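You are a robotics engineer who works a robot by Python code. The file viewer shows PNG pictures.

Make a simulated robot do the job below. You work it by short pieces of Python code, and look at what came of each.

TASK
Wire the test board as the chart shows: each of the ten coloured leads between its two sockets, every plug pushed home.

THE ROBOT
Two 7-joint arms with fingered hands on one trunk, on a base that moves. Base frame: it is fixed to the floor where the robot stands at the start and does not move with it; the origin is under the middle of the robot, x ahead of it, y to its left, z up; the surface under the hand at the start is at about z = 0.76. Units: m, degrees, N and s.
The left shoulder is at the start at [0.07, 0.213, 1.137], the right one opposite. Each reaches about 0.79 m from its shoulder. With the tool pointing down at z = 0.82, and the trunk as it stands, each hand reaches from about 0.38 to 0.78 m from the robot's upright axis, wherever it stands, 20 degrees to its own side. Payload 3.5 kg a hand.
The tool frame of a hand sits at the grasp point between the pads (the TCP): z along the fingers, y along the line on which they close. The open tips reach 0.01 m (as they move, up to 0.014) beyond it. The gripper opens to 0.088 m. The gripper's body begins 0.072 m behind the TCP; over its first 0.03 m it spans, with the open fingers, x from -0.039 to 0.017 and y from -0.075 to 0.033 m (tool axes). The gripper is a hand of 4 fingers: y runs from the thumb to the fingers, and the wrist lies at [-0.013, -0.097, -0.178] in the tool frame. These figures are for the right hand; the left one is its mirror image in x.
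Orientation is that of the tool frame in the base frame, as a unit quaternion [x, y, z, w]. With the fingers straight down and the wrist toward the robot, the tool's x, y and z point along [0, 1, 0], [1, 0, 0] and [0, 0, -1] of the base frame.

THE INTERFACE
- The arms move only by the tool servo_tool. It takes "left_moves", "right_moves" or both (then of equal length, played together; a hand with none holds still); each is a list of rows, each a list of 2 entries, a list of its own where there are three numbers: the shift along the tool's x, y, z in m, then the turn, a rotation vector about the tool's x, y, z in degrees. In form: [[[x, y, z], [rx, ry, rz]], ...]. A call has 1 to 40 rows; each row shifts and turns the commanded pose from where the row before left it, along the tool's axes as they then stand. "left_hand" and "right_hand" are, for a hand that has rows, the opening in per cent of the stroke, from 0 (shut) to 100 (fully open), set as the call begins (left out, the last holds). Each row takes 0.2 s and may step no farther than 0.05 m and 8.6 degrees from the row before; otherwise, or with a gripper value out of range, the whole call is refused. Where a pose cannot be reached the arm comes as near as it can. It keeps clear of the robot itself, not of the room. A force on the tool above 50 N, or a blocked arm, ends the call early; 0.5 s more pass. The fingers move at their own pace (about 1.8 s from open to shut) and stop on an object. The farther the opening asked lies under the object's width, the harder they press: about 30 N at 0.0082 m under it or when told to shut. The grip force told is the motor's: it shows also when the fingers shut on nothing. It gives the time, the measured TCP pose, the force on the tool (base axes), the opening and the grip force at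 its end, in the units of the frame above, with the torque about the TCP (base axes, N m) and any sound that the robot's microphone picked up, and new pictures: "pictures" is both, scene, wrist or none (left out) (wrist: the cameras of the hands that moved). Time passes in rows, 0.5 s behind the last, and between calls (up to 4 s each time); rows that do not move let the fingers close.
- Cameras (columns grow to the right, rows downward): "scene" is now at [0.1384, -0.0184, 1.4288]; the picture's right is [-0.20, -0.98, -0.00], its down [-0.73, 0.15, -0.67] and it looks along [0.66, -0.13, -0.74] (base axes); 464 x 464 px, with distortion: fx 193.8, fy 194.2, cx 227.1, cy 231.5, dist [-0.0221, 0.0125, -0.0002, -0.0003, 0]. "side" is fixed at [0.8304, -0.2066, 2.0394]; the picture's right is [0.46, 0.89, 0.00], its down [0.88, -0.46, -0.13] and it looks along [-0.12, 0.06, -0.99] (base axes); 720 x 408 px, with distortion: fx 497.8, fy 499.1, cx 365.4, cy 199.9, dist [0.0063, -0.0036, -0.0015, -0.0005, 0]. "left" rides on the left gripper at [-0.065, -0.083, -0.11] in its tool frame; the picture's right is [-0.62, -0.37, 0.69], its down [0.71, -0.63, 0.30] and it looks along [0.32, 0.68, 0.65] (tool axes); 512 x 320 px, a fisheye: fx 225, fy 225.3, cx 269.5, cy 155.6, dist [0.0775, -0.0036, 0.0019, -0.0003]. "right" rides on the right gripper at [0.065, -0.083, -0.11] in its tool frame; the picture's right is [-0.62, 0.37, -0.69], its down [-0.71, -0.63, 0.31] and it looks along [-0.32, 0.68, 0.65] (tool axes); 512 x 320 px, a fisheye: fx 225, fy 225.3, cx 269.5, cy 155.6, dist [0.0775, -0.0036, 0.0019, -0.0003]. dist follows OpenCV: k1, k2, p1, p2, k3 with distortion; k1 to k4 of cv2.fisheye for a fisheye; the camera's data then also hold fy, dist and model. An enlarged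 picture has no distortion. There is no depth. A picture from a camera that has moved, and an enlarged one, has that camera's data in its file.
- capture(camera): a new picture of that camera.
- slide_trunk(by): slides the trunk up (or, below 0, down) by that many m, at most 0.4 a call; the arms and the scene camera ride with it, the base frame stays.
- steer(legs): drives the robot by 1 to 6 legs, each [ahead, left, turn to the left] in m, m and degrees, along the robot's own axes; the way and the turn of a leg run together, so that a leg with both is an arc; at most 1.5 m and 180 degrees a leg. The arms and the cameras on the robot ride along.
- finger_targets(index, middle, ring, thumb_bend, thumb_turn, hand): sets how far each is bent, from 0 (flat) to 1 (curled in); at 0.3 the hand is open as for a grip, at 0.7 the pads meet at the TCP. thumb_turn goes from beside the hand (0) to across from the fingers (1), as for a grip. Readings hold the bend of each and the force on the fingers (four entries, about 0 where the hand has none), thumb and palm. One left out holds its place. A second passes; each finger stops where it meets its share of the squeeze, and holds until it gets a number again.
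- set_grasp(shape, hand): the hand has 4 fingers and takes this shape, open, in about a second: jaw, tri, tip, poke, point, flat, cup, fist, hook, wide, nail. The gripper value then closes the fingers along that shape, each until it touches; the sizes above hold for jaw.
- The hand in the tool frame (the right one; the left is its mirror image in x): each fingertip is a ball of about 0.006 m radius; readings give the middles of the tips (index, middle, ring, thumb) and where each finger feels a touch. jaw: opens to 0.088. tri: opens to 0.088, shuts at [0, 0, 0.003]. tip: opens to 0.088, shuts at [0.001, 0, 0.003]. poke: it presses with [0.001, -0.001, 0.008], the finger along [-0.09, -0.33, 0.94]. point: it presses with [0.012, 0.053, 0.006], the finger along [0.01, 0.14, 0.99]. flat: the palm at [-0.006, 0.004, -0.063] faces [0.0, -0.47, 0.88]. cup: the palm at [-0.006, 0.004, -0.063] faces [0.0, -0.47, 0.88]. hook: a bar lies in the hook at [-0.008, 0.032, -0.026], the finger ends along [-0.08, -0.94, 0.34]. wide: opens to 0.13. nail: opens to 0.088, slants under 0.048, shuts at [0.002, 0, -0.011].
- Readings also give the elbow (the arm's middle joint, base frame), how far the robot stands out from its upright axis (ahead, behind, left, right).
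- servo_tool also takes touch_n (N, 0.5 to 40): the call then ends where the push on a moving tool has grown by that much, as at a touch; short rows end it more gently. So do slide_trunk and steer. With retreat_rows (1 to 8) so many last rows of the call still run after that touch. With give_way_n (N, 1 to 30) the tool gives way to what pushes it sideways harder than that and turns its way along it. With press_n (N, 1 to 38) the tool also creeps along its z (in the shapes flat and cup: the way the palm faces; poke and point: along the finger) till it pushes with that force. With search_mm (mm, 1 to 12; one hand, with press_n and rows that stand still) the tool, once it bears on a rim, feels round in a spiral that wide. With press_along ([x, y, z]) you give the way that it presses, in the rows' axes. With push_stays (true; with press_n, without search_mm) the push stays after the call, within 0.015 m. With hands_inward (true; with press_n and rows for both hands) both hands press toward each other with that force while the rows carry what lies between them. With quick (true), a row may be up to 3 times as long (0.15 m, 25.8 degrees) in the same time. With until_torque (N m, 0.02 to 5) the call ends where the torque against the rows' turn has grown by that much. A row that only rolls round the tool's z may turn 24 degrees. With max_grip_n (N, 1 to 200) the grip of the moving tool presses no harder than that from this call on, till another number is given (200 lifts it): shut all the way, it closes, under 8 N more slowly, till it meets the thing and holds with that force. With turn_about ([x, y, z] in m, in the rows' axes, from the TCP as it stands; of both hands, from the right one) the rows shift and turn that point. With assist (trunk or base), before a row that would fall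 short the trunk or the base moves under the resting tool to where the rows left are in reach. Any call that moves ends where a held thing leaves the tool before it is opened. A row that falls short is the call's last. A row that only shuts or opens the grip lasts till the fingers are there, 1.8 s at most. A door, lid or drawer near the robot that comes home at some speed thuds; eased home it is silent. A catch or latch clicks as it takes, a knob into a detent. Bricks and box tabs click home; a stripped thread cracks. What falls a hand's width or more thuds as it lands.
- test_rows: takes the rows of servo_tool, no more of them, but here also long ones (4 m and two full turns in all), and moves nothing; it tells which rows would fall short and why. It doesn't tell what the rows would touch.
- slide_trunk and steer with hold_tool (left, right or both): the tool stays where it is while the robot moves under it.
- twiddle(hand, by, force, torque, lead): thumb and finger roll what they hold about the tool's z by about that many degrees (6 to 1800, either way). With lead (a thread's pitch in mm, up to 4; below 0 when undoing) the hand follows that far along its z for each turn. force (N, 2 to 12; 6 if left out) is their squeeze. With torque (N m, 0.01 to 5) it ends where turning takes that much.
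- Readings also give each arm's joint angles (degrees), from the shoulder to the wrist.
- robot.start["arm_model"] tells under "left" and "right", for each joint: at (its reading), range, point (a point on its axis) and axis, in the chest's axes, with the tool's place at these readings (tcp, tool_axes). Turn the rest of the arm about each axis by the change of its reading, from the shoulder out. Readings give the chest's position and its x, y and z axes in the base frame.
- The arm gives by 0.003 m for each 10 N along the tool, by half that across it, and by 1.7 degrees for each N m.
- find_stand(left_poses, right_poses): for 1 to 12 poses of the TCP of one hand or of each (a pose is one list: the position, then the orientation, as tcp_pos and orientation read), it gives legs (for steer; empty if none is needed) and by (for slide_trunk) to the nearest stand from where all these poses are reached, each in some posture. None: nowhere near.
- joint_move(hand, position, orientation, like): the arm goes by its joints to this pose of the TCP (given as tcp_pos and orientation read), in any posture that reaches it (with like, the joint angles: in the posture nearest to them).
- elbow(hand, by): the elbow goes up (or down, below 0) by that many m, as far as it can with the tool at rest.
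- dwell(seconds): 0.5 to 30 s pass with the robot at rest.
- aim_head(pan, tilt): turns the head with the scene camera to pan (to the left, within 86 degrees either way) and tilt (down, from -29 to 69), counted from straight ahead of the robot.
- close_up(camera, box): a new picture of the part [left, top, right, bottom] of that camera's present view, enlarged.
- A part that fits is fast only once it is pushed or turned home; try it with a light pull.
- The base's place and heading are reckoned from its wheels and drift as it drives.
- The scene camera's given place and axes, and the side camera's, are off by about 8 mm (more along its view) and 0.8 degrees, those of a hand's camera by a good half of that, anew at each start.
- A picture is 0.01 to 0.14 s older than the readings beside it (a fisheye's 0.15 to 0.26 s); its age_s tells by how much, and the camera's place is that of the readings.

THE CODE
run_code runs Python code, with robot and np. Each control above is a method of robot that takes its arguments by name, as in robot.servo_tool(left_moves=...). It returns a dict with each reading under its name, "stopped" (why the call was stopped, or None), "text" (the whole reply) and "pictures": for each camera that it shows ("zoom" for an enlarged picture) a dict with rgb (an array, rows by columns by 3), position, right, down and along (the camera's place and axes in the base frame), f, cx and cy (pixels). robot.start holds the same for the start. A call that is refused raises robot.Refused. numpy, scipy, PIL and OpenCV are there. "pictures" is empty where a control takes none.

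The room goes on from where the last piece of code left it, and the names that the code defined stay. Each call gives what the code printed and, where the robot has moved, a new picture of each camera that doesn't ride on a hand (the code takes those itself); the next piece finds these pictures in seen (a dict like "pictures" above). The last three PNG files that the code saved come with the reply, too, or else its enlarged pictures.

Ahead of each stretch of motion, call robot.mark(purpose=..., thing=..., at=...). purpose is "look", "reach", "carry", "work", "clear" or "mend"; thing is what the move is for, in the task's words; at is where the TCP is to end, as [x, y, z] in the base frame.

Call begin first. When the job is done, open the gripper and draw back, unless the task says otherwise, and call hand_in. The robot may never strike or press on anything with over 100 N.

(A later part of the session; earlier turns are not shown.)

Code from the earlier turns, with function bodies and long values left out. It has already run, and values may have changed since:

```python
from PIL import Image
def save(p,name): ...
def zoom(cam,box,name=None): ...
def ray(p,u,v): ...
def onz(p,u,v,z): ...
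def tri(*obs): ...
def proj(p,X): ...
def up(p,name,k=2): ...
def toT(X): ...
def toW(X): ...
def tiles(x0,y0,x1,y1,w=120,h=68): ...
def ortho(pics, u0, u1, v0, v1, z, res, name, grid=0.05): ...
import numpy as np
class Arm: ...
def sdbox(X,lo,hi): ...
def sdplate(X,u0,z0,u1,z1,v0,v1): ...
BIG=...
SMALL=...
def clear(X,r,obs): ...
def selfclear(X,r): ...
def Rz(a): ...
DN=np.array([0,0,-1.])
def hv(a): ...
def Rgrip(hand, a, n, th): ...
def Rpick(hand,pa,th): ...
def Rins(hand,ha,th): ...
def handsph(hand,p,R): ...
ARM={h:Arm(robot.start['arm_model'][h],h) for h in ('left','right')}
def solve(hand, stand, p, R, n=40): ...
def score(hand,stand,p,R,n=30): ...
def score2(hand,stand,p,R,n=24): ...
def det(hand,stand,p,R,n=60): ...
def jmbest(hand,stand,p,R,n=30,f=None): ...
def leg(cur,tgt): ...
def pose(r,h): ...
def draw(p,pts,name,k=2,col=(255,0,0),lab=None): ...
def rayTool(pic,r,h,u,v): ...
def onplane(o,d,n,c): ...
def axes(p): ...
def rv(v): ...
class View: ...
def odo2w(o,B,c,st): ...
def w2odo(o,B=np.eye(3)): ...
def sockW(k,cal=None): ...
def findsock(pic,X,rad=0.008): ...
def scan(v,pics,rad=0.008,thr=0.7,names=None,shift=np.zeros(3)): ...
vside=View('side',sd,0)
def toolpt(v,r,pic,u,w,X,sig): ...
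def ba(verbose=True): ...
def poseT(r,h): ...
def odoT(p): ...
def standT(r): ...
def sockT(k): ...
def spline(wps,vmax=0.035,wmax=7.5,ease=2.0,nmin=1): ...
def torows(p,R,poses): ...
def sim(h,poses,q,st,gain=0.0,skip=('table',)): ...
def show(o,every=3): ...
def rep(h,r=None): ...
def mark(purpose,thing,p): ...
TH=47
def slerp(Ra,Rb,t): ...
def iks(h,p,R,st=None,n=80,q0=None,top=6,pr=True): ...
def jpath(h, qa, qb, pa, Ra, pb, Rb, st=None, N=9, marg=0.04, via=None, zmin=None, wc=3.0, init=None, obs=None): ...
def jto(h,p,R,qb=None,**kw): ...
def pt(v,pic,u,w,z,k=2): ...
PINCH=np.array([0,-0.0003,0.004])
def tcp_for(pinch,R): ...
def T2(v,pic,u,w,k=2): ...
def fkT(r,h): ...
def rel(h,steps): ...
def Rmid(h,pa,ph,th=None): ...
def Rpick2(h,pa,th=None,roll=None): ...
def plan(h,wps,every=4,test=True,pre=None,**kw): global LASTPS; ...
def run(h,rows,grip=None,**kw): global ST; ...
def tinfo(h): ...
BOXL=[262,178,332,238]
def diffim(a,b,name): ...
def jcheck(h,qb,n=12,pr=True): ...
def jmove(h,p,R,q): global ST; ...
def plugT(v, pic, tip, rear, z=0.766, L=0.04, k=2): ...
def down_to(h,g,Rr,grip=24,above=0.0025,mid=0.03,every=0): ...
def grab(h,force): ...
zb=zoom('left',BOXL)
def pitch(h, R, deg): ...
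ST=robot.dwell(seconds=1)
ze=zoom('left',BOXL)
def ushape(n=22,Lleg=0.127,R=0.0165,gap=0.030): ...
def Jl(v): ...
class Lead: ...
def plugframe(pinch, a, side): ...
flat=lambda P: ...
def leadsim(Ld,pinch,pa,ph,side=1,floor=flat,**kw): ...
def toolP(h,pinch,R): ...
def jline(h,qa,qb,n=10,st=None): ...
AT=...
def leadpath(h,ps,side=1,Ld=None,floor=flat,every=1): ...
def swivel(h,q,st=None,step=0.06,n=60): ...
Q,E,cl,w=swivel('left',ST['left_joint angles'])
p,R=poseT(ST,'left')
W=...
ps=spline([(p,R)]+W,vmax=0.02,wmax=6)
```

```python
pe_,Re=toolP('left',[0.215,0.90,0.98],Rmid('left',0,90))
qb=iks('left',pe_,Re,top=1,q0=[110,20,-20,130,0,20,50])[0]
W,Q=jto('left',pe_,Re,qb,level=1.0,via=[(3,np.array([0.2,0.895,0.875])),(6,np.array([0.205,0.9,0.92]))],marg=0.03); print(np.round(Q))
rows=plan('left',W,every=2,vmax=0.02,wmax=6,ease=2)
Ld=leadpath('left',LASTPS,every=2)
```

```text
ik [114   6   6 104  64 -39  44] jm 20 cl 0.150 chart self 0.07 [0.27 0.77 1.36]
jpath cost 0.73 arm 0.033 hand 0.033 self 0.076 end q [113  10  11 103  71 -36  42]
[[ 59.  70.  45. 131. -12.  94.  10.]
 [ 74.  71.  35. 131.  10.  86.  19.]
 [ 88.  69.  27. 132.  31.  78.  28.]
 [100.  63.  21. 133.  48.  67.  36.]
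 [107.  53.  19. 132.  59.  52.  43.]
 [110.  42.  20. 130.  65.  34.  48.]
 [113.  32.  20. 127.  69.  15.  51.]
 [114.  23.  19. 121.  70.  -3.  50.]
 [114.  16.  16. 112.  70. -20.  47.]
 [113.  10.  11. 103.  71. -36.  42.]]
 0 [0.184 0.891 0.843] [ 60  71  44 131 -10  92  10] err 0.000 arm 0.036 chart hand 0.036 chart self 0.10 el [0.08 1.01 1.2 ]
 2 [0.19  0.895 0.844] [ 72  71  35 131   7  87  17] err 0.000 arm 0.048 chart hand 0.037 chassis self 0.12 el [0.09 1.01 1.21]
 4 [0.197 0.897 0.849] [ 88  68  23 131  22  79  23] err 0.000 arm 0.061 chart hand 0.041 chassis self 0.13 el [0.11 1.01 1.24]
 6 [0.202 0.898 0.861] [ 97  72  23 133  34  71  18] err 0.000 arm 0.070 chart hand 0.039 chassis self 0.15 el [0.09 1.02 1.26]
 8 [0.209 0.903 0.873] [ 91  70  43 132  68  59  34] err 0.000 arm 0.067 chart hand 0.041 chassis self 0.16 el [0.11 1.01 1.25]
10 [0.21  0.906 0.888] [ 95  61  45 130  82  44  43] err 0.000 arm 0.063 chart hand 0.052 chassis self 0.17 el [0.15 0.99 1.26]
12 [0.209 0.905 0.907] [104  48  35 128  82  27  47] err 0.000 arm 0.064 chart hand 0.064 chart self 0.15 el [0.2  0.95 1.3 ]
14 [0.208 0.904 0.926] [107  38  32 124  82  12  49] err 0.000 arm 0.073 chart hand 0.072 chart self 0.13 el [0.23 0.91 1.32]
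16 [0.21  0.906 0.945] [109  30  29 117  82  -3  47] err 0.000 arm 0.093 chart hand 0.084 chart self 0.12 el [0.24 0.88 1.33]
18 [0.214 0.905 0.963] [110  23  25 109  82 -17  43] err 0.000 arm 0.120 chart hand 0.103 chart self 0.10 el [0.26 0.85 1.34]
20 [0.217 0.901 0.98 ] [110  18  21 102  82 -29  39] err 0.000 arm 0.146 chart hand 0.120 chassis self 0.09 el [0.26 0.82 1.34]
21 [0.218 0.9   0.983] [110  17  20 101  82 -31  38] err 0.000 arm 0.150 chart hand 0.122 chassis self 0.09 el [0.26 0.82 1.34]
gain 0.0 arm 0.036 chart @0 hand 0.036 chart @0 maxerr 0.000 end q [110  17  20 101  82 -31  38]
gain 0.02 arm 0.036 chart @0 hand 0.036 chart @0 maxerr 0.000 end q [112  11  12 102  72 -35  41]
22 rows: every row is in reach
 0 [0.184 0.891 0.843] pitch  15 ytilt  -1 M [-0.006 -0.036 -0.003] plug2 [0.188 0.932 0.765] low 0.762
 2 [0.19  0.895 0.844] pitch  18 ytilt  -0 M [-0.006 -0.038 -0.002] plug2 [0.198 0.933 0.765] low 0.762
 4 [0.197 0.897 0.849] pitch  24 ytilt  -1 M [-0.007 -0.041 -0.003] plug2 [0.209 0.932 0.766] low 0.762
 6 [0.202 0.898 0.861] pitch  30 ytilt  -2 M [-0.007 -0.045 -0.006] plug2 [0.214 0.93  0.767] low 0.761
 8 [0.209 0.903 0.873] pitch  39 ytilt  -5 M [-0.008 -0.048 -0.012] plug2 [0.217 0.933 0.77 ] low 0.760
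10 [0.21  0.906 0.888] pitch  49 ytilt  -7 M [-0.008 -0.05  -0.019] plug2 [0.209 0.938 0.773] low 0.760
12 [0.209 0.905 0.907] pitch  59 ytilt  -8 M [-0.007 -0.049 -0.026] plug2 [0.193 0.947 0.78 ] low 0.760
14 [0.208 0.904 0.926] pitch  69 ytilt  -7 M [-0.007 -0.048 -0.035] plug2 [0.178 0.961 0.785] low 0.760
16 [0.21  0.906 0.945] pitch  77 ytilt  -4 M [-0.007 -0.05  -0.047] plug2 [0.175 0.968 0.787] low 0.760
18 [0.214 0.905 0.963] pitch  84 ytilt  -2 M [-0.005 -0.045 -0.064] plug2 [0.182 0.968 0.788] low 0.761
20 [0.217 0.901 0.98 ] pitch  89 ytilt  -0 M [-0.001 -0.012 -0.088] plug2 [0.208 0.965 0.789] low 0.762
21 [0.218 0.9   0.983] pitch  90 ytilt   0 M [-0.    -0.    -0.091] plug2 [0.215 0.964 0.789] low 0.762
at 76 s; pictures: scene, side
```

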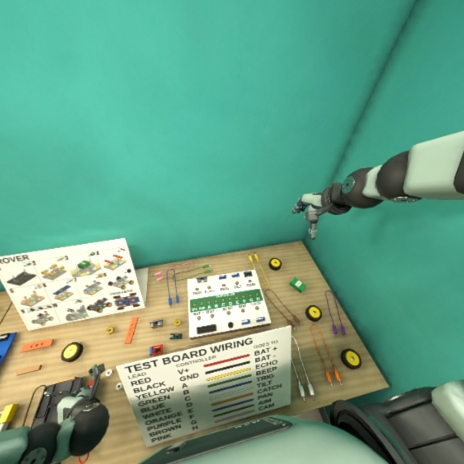

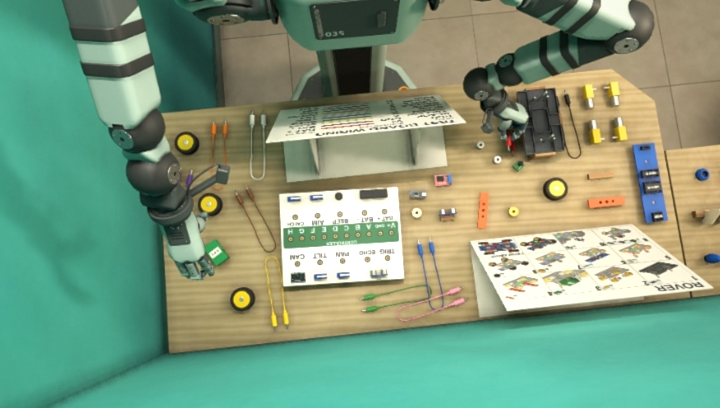

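```python
pe_,Re=toolP('left',[0.195,0.89,0.98],Rmid('left',0,90))
W,Q=jto('left',pe_,Re,qb,level=1.0,via=[(2,np.array([0.183,0.893,0.86])),(4,np.array([0.183,0.893,0.885])),(6,np.array([0.187,0.892,0.915]))],marg=0.03)
rows=plan('left',W,every=3,vmax=0.02,wmax=6,ease=2)
def ok(h,ma=0.02,mh=0.012,skip0=0):
    good=True
    for gain in (0.0,0.02):
        o=sim(h,LASTPS,ST[h+'_joint angles'],standT(ST),gain)[skip0:]
        if min(x['cl'] for x in o)<ma or min(x['ch'] for x in o)<mh or max(x['e'] for x in o)>0.004: good=False
    if not good: print('NOT RUN: margins too small')
    return good
if ok('left') and 'every row' in robot.test_rows(left_moves=rows)['text']:
    k=12; mark('carry','red lead',LASTPS[k][0]); run('left',rows[:k]); rest=rows[k:]; tinfo('left')
    zf=zoom('left',BOXL); diffim(ze,zf,'a.png'); v=View('left'); up(v.full,'b.png'); zoom('scene',[40,340,150,450],'c.png')
```

```text
jpath cost 0.77 arm 0.033 hand 0.033 self 0.078 end q [114  11  13 109  70 -34  47]
 0 [0.184 0.891 0.843] [ 60  71  44 131 -10  92  10] err 0.000 arm 0.036 chart hand 0.036 chart self 0.10 el [0.08 1.01 1.19]
 3 [0.185 0.894 0.847] [ 80  70  29 132  16  84  22] err 0.000 arm 0.058 chart hand 0.040 chassis self 0.12 el [0.1  1.01 1.23]
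 6 [0.188 0.897 0.855] [ 93  73  26 133  39  71  22] err 0.000 arm 0.072 chart hand 0.039 chassis self 0.15 el [0.09 1.02 1.25]
 9 [0.187 0.897 0.874] [ 91  66  44 133  77  51  42] err 0.000 arm 0.064 chart hand 0.044 chart self 0.16 el [0.13 1.   1.25]
12 [0.189 0.898 0.9  ] [102  48  35 130  82  26  52] err 0.000 arm 0.054 chart hand 0.054 chart self 0.15 el [0.2  0.95 1.29]
15 [0.19  0.896 0.929] [107  34  31 123  82   4  54] err 0.000 arm 0.066 chart hand 0.061 chart self 0.12 el [0.24 0.89 1.32]
18 [0.195 0.894 0.96 ] [109  24  27 113  82 -17  49] err 0.000 arm 0.102 chart hand 0.084 chart self 0.10 el [0.25 0.85 1.34]
21 [0.198 0.89  0.983] [111  19  22 107  82 -30  44] err 0.000 arm 0.130 chart hand 0.103 chart self 0.09 el [0.26 0.83 1.35]
gain 0.0 arm 0.036 chart @0 hand 0.036 chart @0 maxerr 0.000 end q [111  19  22 107  82 -30  44]
gain 0.02 arm 0.036 chart @0 hand 0.036 chart @0 maxerr 0.000 end q [114  12  14 108  71 -34  46]
22 rows: every row is in reach
left stop: None T [0.189  0.8988 0.8914] F [ 0.2945 -0.7438 -0.3   ] w 0.0069 grip 14.2 q [ 98  54  39 132  83  35  51] el [0.17 0.97 1.27] zc 1.2707
    {'left_touch': [[-0.0004, 0.0041, 0.0039], None, None, [0.0007, -0.0058, 0.0018]], "left joints allow a turn about the tool's z of": [20.0, -180.0]}
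  pinch [0.1878 0.8984 0.8876] ff [10.3, 0.1, 0.1, 0.0, 10.3, 0.0] tips [-0.0013, 0.0079, 0.0023] [-0.0002, -0.0081, 0.0012] touch [[-0.0004, 0.0041, 0.0039], None, None, [0.0007, -0.0058, 0.0018]] depth [0.0045, None, None, 0.0006]
at 80 s; pictures: scene, side, a.png, b.png, c.png
```

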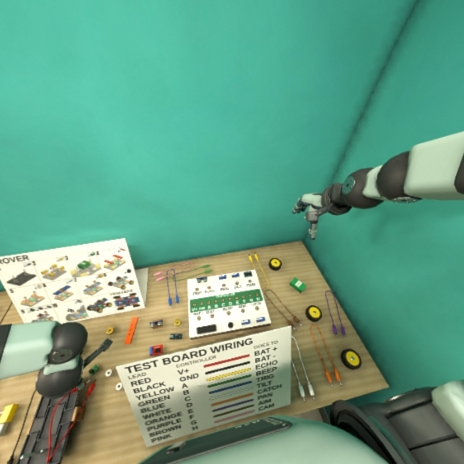

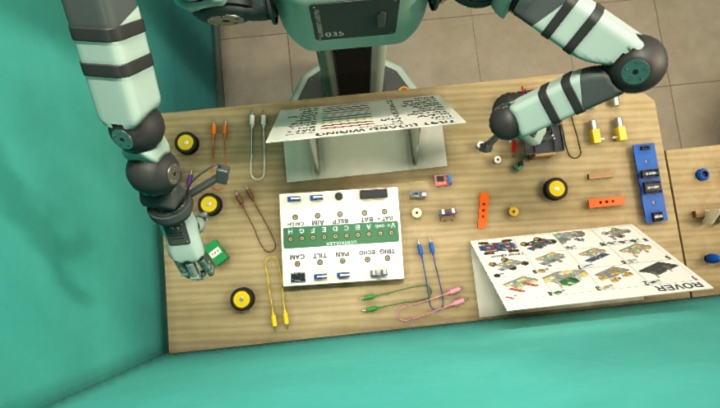

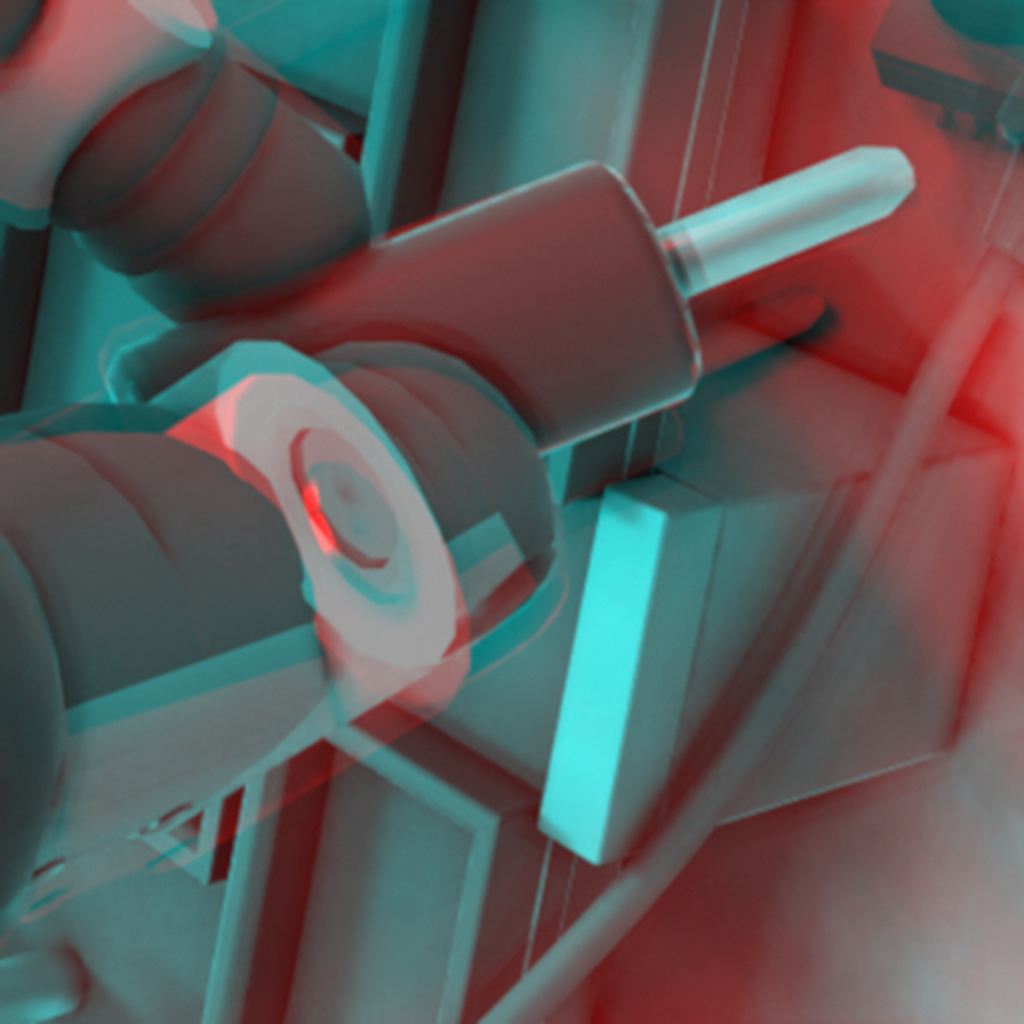

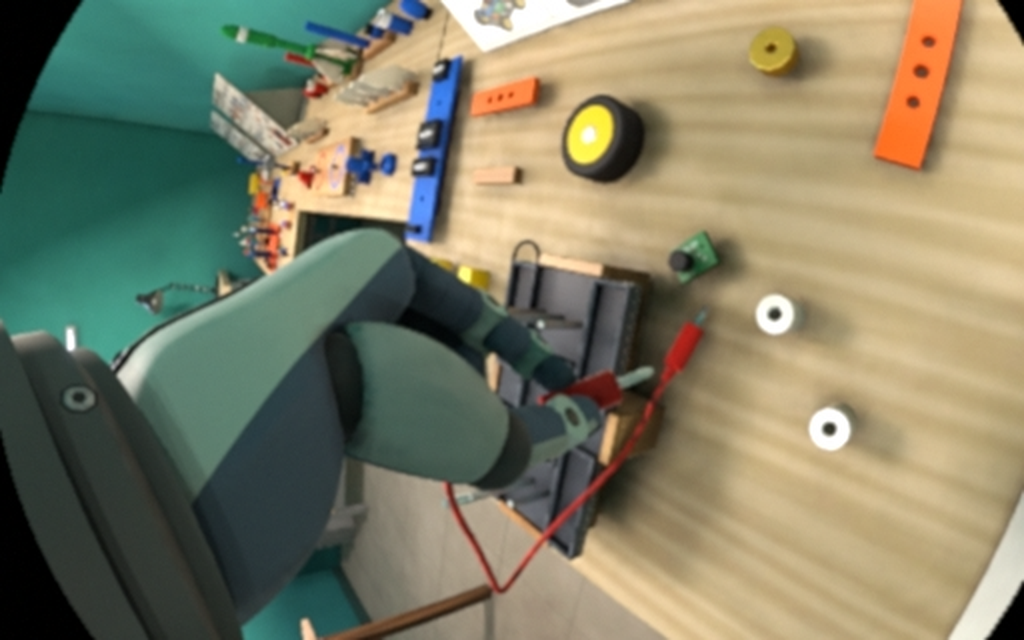

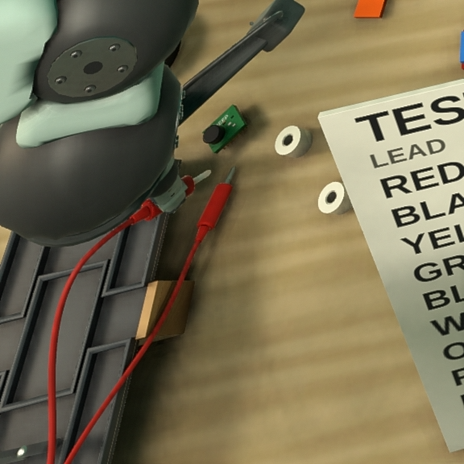

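```python
im=np.concatenate([zb['rgb'],ze['rgb'],zf['rgb']],1); Image.fromarray(im).save('a.png')
vs=View('scene'); p,R=poseT(ST,'left'); z_=vs.zoomat(toW(p),0.04); up(z_,'b.png')
```

```text
at 80 s; pictures: a.png, b.png
```

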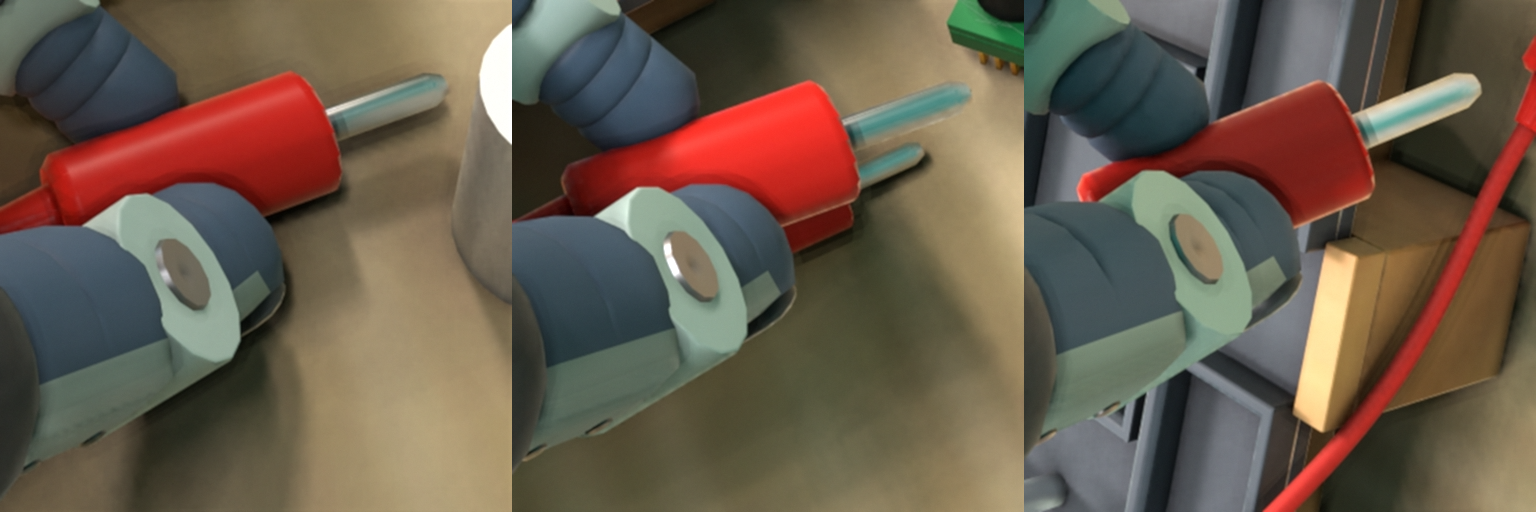

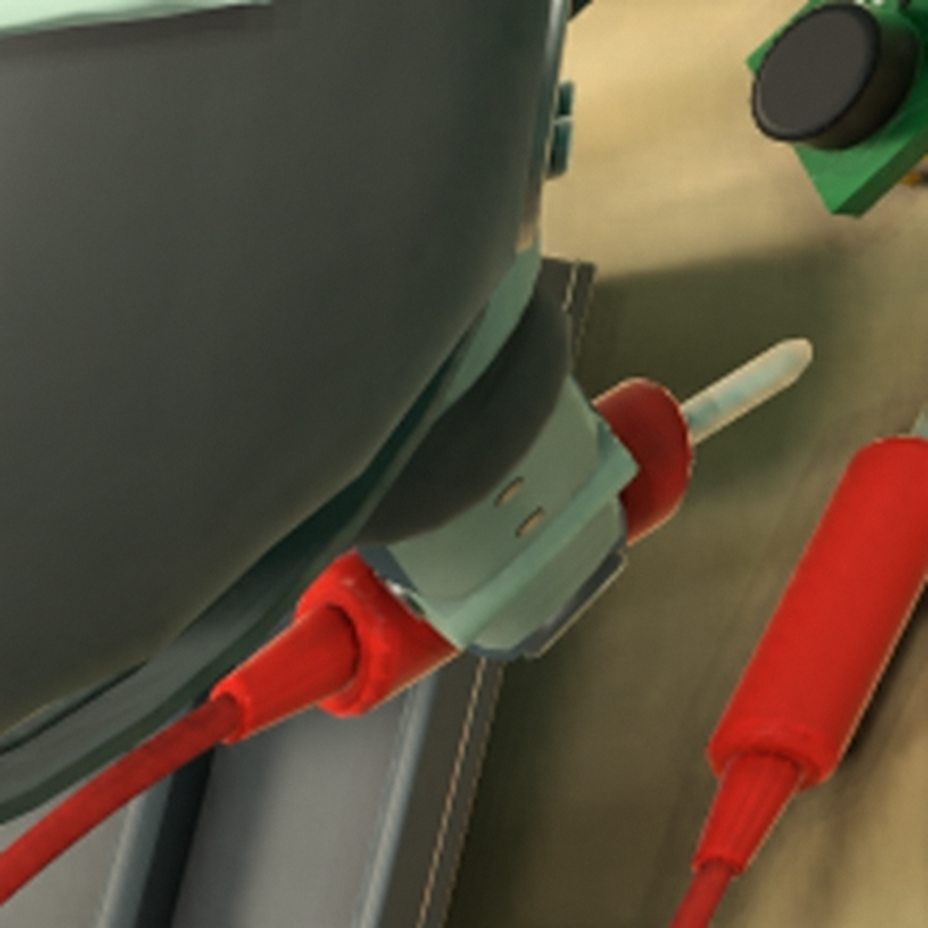

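```python
pe2,Re2=toolP('left',[0.205,0.885,1.07],Rmid('left',3,90))
W2=[w for w in W if w[0][2]>0.905]+[(pe2,Re2)]
rows=plan('left',W2,every=3,vmax=0.02,wmax=6,ease=2)
if ok('left') and 'every row' in robot.test_rows(left_moves=rows)['text']:
    mark('carry','red lead',pe2); run('left',rows,max_grip_n=10); tinfo('left')
    zg=zoom('left',BOXL); Image.fromarray(np.concatenate([zf['rgb'],zg['rgb']],1)).save('a.png'); v=View('left'); up(v.full,'b.png'); zoom('scene',[0,310,150,460],'c.png')
```

```text
0 [0.189 0.898 0.894] [100  52  37 131  82  32  50] err 0.000 arm 0.054 chart hand 0.054 chart self 0.16 el [0.19 0.96 1.28]
 3 [0.189 0.896 0.919] [105  38  33 126  82  11  54] err 0.000 arm 0.058 chart hand 0.058 chart self 0.13 el [0.23 0.91 1.31]
 6 [0.193 0.896 0.949] [109  27  29 117  82 -10  51] err 0.000 arm 0.087 chart hand 0.074 chart self 0.11 el [0.25 0.86 1.33]
 9 [0.198 0.891 0.98 ] [110  19  22 107  82 -29  44] err 0.000 arm 0.128 chart hand 0.102 chart self 0.09 el [0.26 0.83 1.35]
12 [0.204 0.887 1.035] [121  16  19 109  82 -38  40] err 0.000 arm 0.170 chart hand 0.113 chart self 0.08 el [0.25 0.81 1.39]
15 [0.208 0.885 1.073] [127  13  16 111  82 -43  36] err 0.000 arm 0.199 chart hand 0.124 chart self 0.07 el [0.23 0.8  1.43]
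gain 0.0 arm 0.053 chart @1 hand 0.053 chart @1 maxerr 0.000 end q [127  13  16 111  82 -43  36]
gain 0.02 arm 0.053 chart @1 hand 0.053 chart @1 maxerr 0.000 end q [131   0   2 114  61 -49  42]
16 rows: every row is in reach
left stop: stopped in row 4 (left hand): the held thing left the tool; the commanded pose is now the measured one T [0.1859 0.8964 0.9047] F [0.2247 0.5192 0.4   ] w 0.0063 grip 10.3 q [103  45  35 131  83  22  55] el [0.2  0.94 1.3 ] zc 1.2694
    {"left joints allow a turn about the tool's z of": [30.0, -180.0], 'stopped in row 4 (left hand)': 'the held thing left the tool; the commanded pose is now the measured one'}
  pinch [0.1843 0.8961 0.901 ] ff [0.1, 0.0, 0.0, 0.0, 0.1, 0.0] tips [-0.0016, 0.004, 0.0016] [0.0, -0.0046, 0.0005] touch None depth None
at 84 s; pictures: scene, side, a.png, b.png, c.png
```

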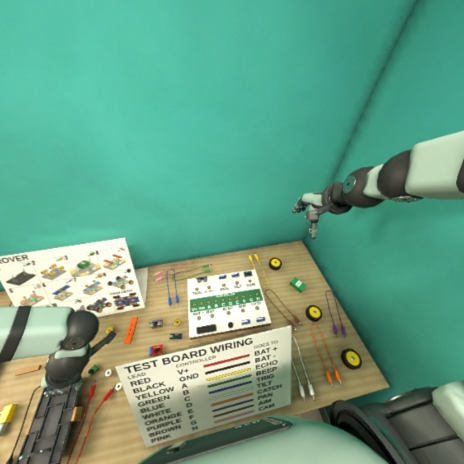

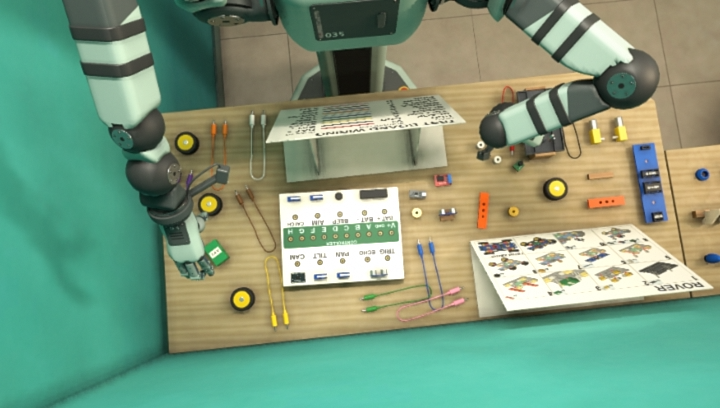

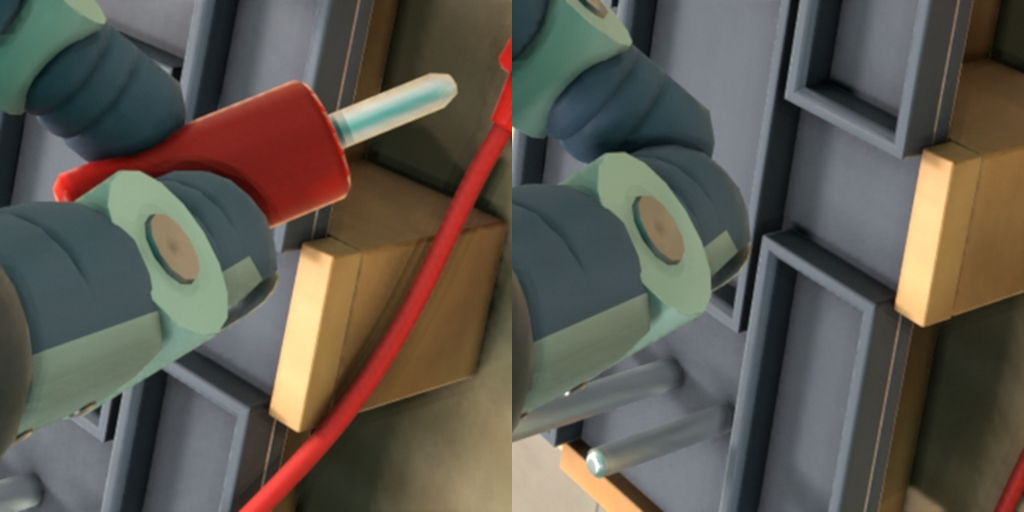

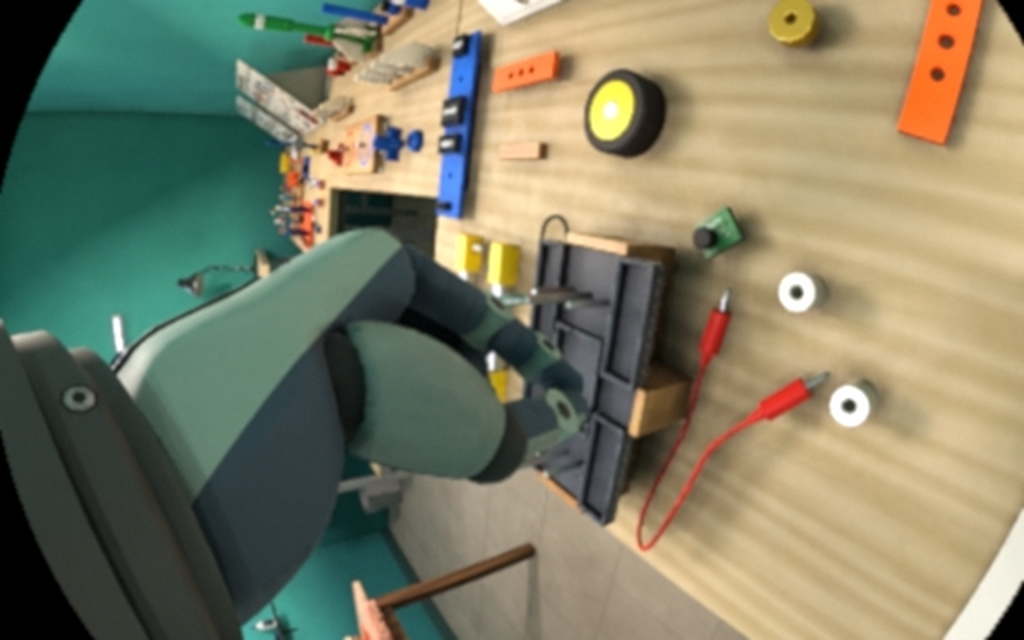

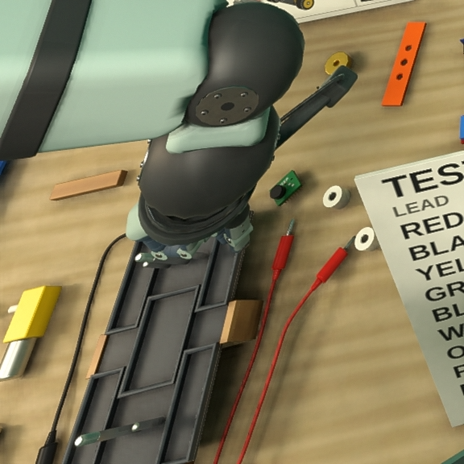

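```python
z_=v.zoomat(toW([0.17,0.875,0.766]),0.06); up(z_,'a.png')
vs=View('scene'); zq=zoom('scene',[50,360,150,460]); ortho([vs.fix(zq)],-0.02,0.30,0.78,1.12,0.765,0.0004,'b.png')
Ts=tiles(460,70,560,180); ortho(Ts,-0.02,0.30,0.78,1.12,0.765,0.0004,'c.png')
```

```text
at 87 s; pictures: a.png, b.png, c.png
```

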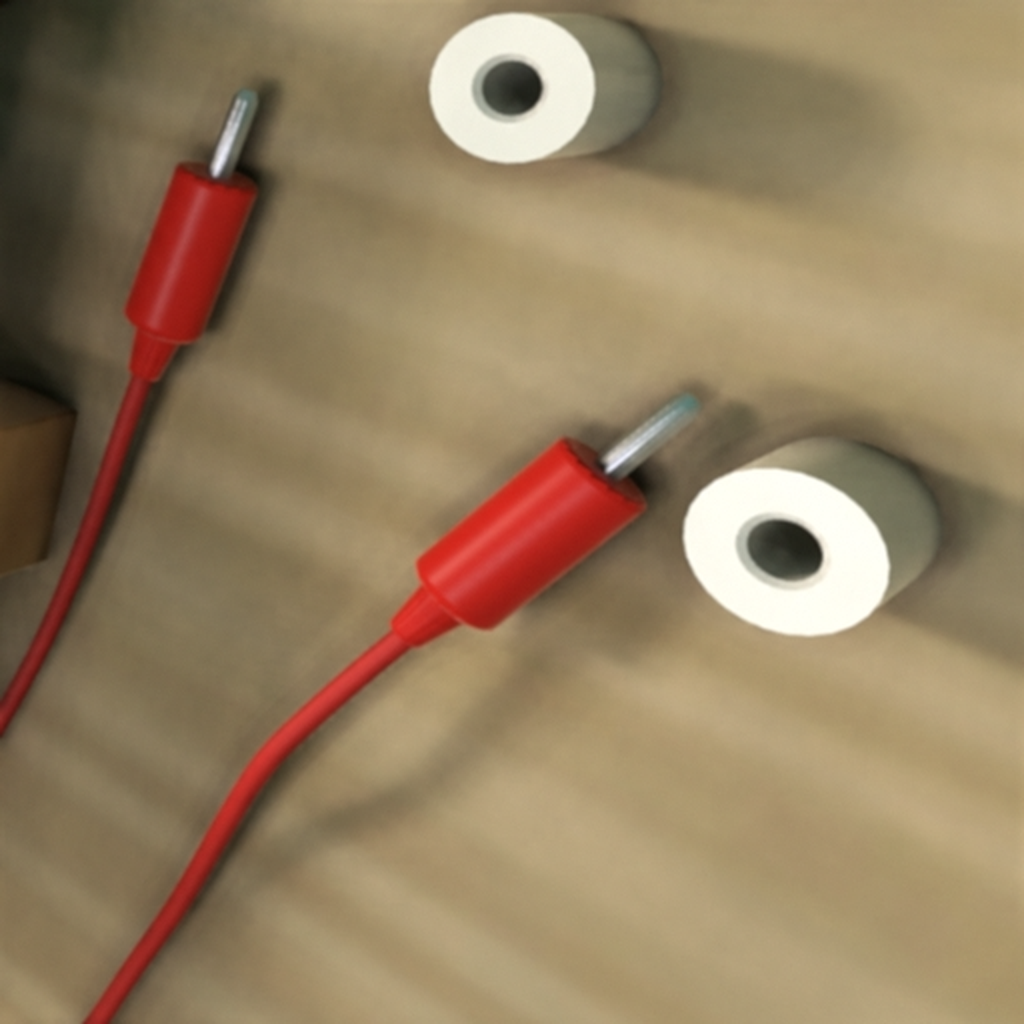

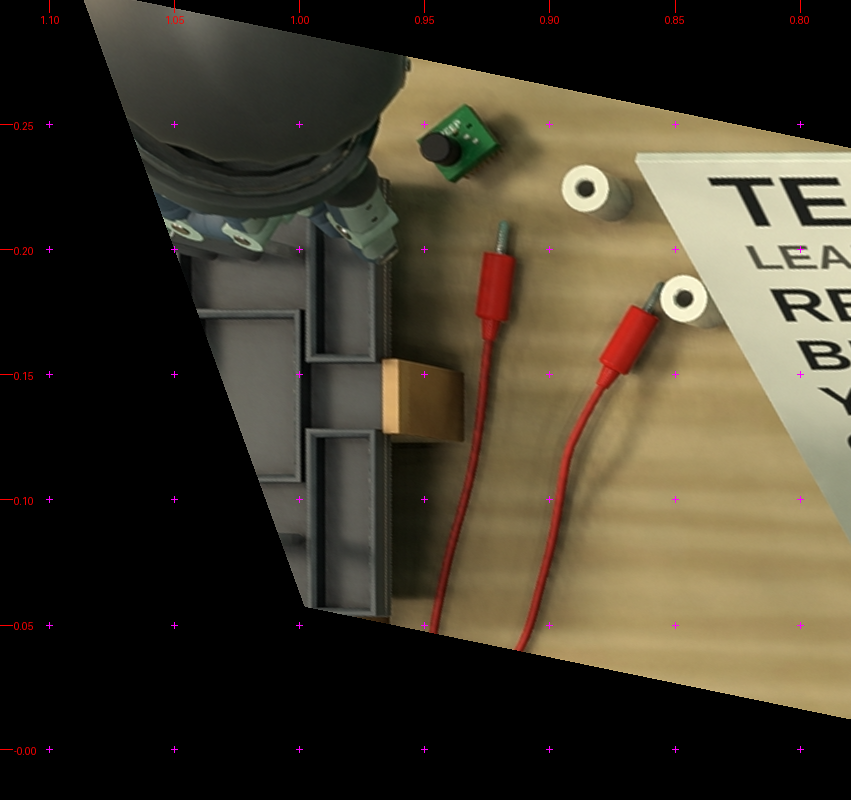

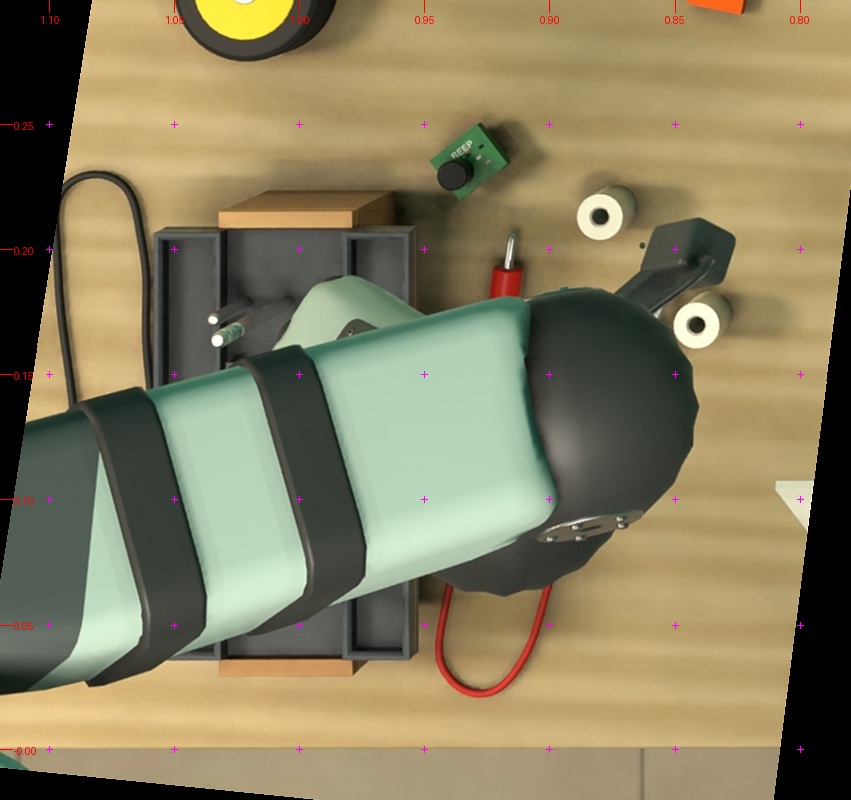

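```python
def oray(view,x,y,u1=0.30,v1=1.12,res=0.0004,z=0.765):
    o=view.pose()[0]; P=toW([u1-y*res,v1-x*res,z]); d=P-o; return o,d/np.linalg.norm(d)
def hray(view,pic,u,w,k=2): return ray(view.fix(pic),(u+0.5)/k-0.5,(w+0.5)/k-0.5)
def meet(*rays):
    A=np.zeros((3,3));b=np.zeros(3)
    for o,d in rays: M=np.eye(3)-np.outer(d,d);A+=M;b+=M@o
    x=np.linalg.solve(A,b); return toT(x),round(max(np.linalg.norm(np.cross(x-o,d)) for o,d in rays),4)
P={}
for nm,h_,s_ in (('tip',(697,397),(661,283)),('rear',(452,598),(614,367)),('boot',(402,637),(603,383)),('tip2',(247,90),(504,221)),('rear2',(165,322),(493,318)),('sp1',(510,88),(585,188)),('sp2',(783,548),(685,298))):
    P[nm]=meet(hray(v,z_,*h_),oray(vs,*s_)); print(nm,*P[nm])
d=P['tip'][0]-P['rear'][0]; print(np.linalg.norm(d),np.degrees(np.arctan2(d[1],d[0])),np.degrees(np.arcsin(d[2]/np.linalg.norm(d))))
print(meet(hray(v,z_,510,88),oray(vside,600,216)),meet(hray(v,z_,783,548),oray(vside,697,325)))
```

```text
tip [0.1885 0.8535 0.762 ] 0.0034
rear [0.1533 0.8709 0.7676] 0.0022
boot [0.1465 0.8741 0.7709] 0.0018
tip2 [0.2133 0.9216 0.7546] 0.0019
rear2 [0.1737 0.9248 0.7574] 0.0018
sp1 [0.2234 0.8782 0.7751] 0.0029
sp2 [0.1797 0.8369 0.7802] 0.0028
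0.03960573774834815 -26.25597208673042 -8.081771477193458
(array([0.2272, 0.8603, 0.8234]), np.float64(0.0036)) (array([0.1676, 0.8438, 0.7441]), np.float64(0.0034))
at 87 s; pictures: none, as the robot has not moved
```

```python
ROLL=1.5
def Rpk(h,pa,ph=0,roll=None):
    R=Rmid(h,pa,ph); roll=ROLL if roll is None else roll; a=R@AT[h]; s=np.sign(np.cross(R[:,1],DN)@a)
    return rv(np.radians(roll)*s*a)@R
g=np.array([0.163,0.866,0.769]); Rr=Rpk('left',-27,8); pr=tcp_for(g+[-0.004,0,0.072],Rr)
qs=iks('left',pr,Rr,q0=ST['left_joint angles'],top=4); iks('left',tcp_for(g,Rr),Rr,top=4)
W,Q=jto('left',pr,Rr,qs[0],N=6)
rows=plan('left',W,every=2)
```

```text
ik [ 74  27  -1 130  26 103  81] jm 12 cl 0.067 chart self 0.11 [0.23 0.88 1.17]
  ik [ 70  44  17 129  56 106  89] jm 9 cl 0.062 chart self 0.12 [0.19 0.94 1.17]
  ik [127 122 -33 128 -63  34 -89] jm 16 cl 0.109 chart self 0.13 [-0.13  0.98  1.15]
  ik [ 58  55  38 127  79 109  94] jm 5 cl 0.057 chart self 0.12 [0.13 0.97 1.15]
  ik [151 122 -58 110 -65  34 -76] jm 19 cl 0.080 chart self 0.14 [-0.09  0.98  1.11]
  ik [ 64  22   1 114  18  96  78] jm 19 cl 0.047 chart self 0.10 [0.22 0.85 1.12]
  ik [-19  60 107 109 -71  37 -73] jm 13 cl 0.080 chart self 0.15 [-0.06  0.99  1.11]
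  ik [134 134 -30 112 -50  27 -84] jm 13 cl 0.080 chart self 0.13 [-0.15  0.94  1.1 ]
jpath cost 0.29 arm 0.051 hand 0.039 self 0.123 end q [ 73  34   6 130  39 104  85]
 0 [0.187 0.898 0.902] [103  47  34 130  82  24  53] err 0.000 arm 0.055 chart hand 0.055 chart self 0.15 el [0.2  0.94 1.3 ]
 2 [0.193 0.903 0.883] [102  54  32 130  76  35  55] err 0.000 arm 0.061 chart hand 0.045 chassis self 0.16 el [0.17 0.97 1.29]
 4 [0.196 0.901 0.861] [ 97  60  30 131  66  52  58] err 0.000 arm 0.062 chart hand 0.037 chassis self 0.16 el [0.15 0.99 1.26]
 6 [0.188 0.899 0.849] [ 94  52  13 132  41  73  61] err 0.000 arm 0.070 chart hand 0.038 chassis self 0.14 el [0.18 0.97 1.26]
 8 [0.167 0.883 0.845] [ 81  30  -2 131  20  95  74] err 0.000 arm 0.071 chart hand 0.038 chart self 0.12 el [0.24 0.89 1.2 ]
10 [0.157 0.867 0.844] [ 74  25  -4 130  21 103  80] err 0.000 arm 0.065 chart hand 0.040 chart self 0.11 el [0.24 0.86 1.17]
gain 0.0 arm 0.055 chart @0 hand 0.037 chassis @4 maxerr 0.000 end q [ 74  25  -4 130  21 103  80]
gain 0.02 arm 0.055 chart @0 hand 0.037 chassis @4 maxerr 0.000 end q [ 74  27  -1 130  25 103  81]
11 rows: every row is in reach
at 87 s; pictures: scene, side
```

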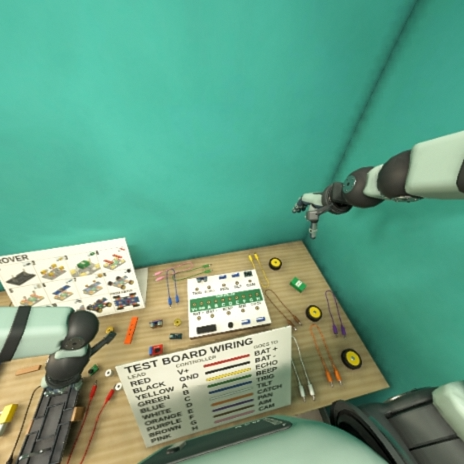

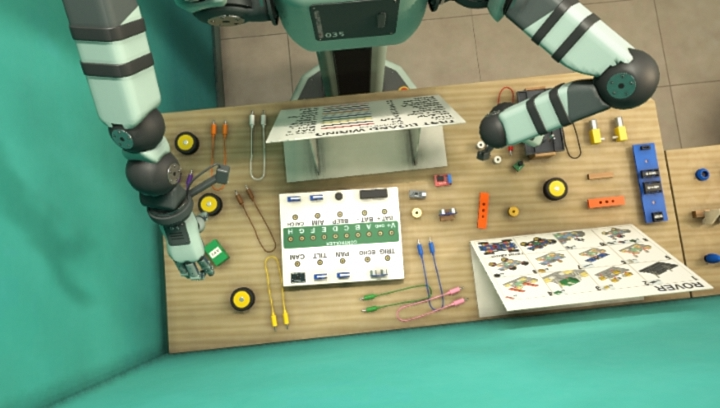

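```python
vA,zA_=v,z_
mark('mend','red lead',pr); run('left',rows,grip=23)
vB=View('left'); zB_=vB.zoomat(toW([0.175,0.868,0.766]),0.05); up(zB_,'a.png')
zs=zoom('side',[470,110,530,170]); up(zs,'b.png')
```

```text
left stop: None T [0.1572 0.8671 0.8418] F [ 0.4823 -0.1317  0.8   ] w 0.0188 grip 0.0 q [ 72  37  10 129  44 104  85] el [0.2  0.92 1.17] zc 1.2706
    {"left joints allow a turn about the tool's z of": [10.0, -190.0]}
at 89 s; pictures: scene, side, a.png, b.png
```

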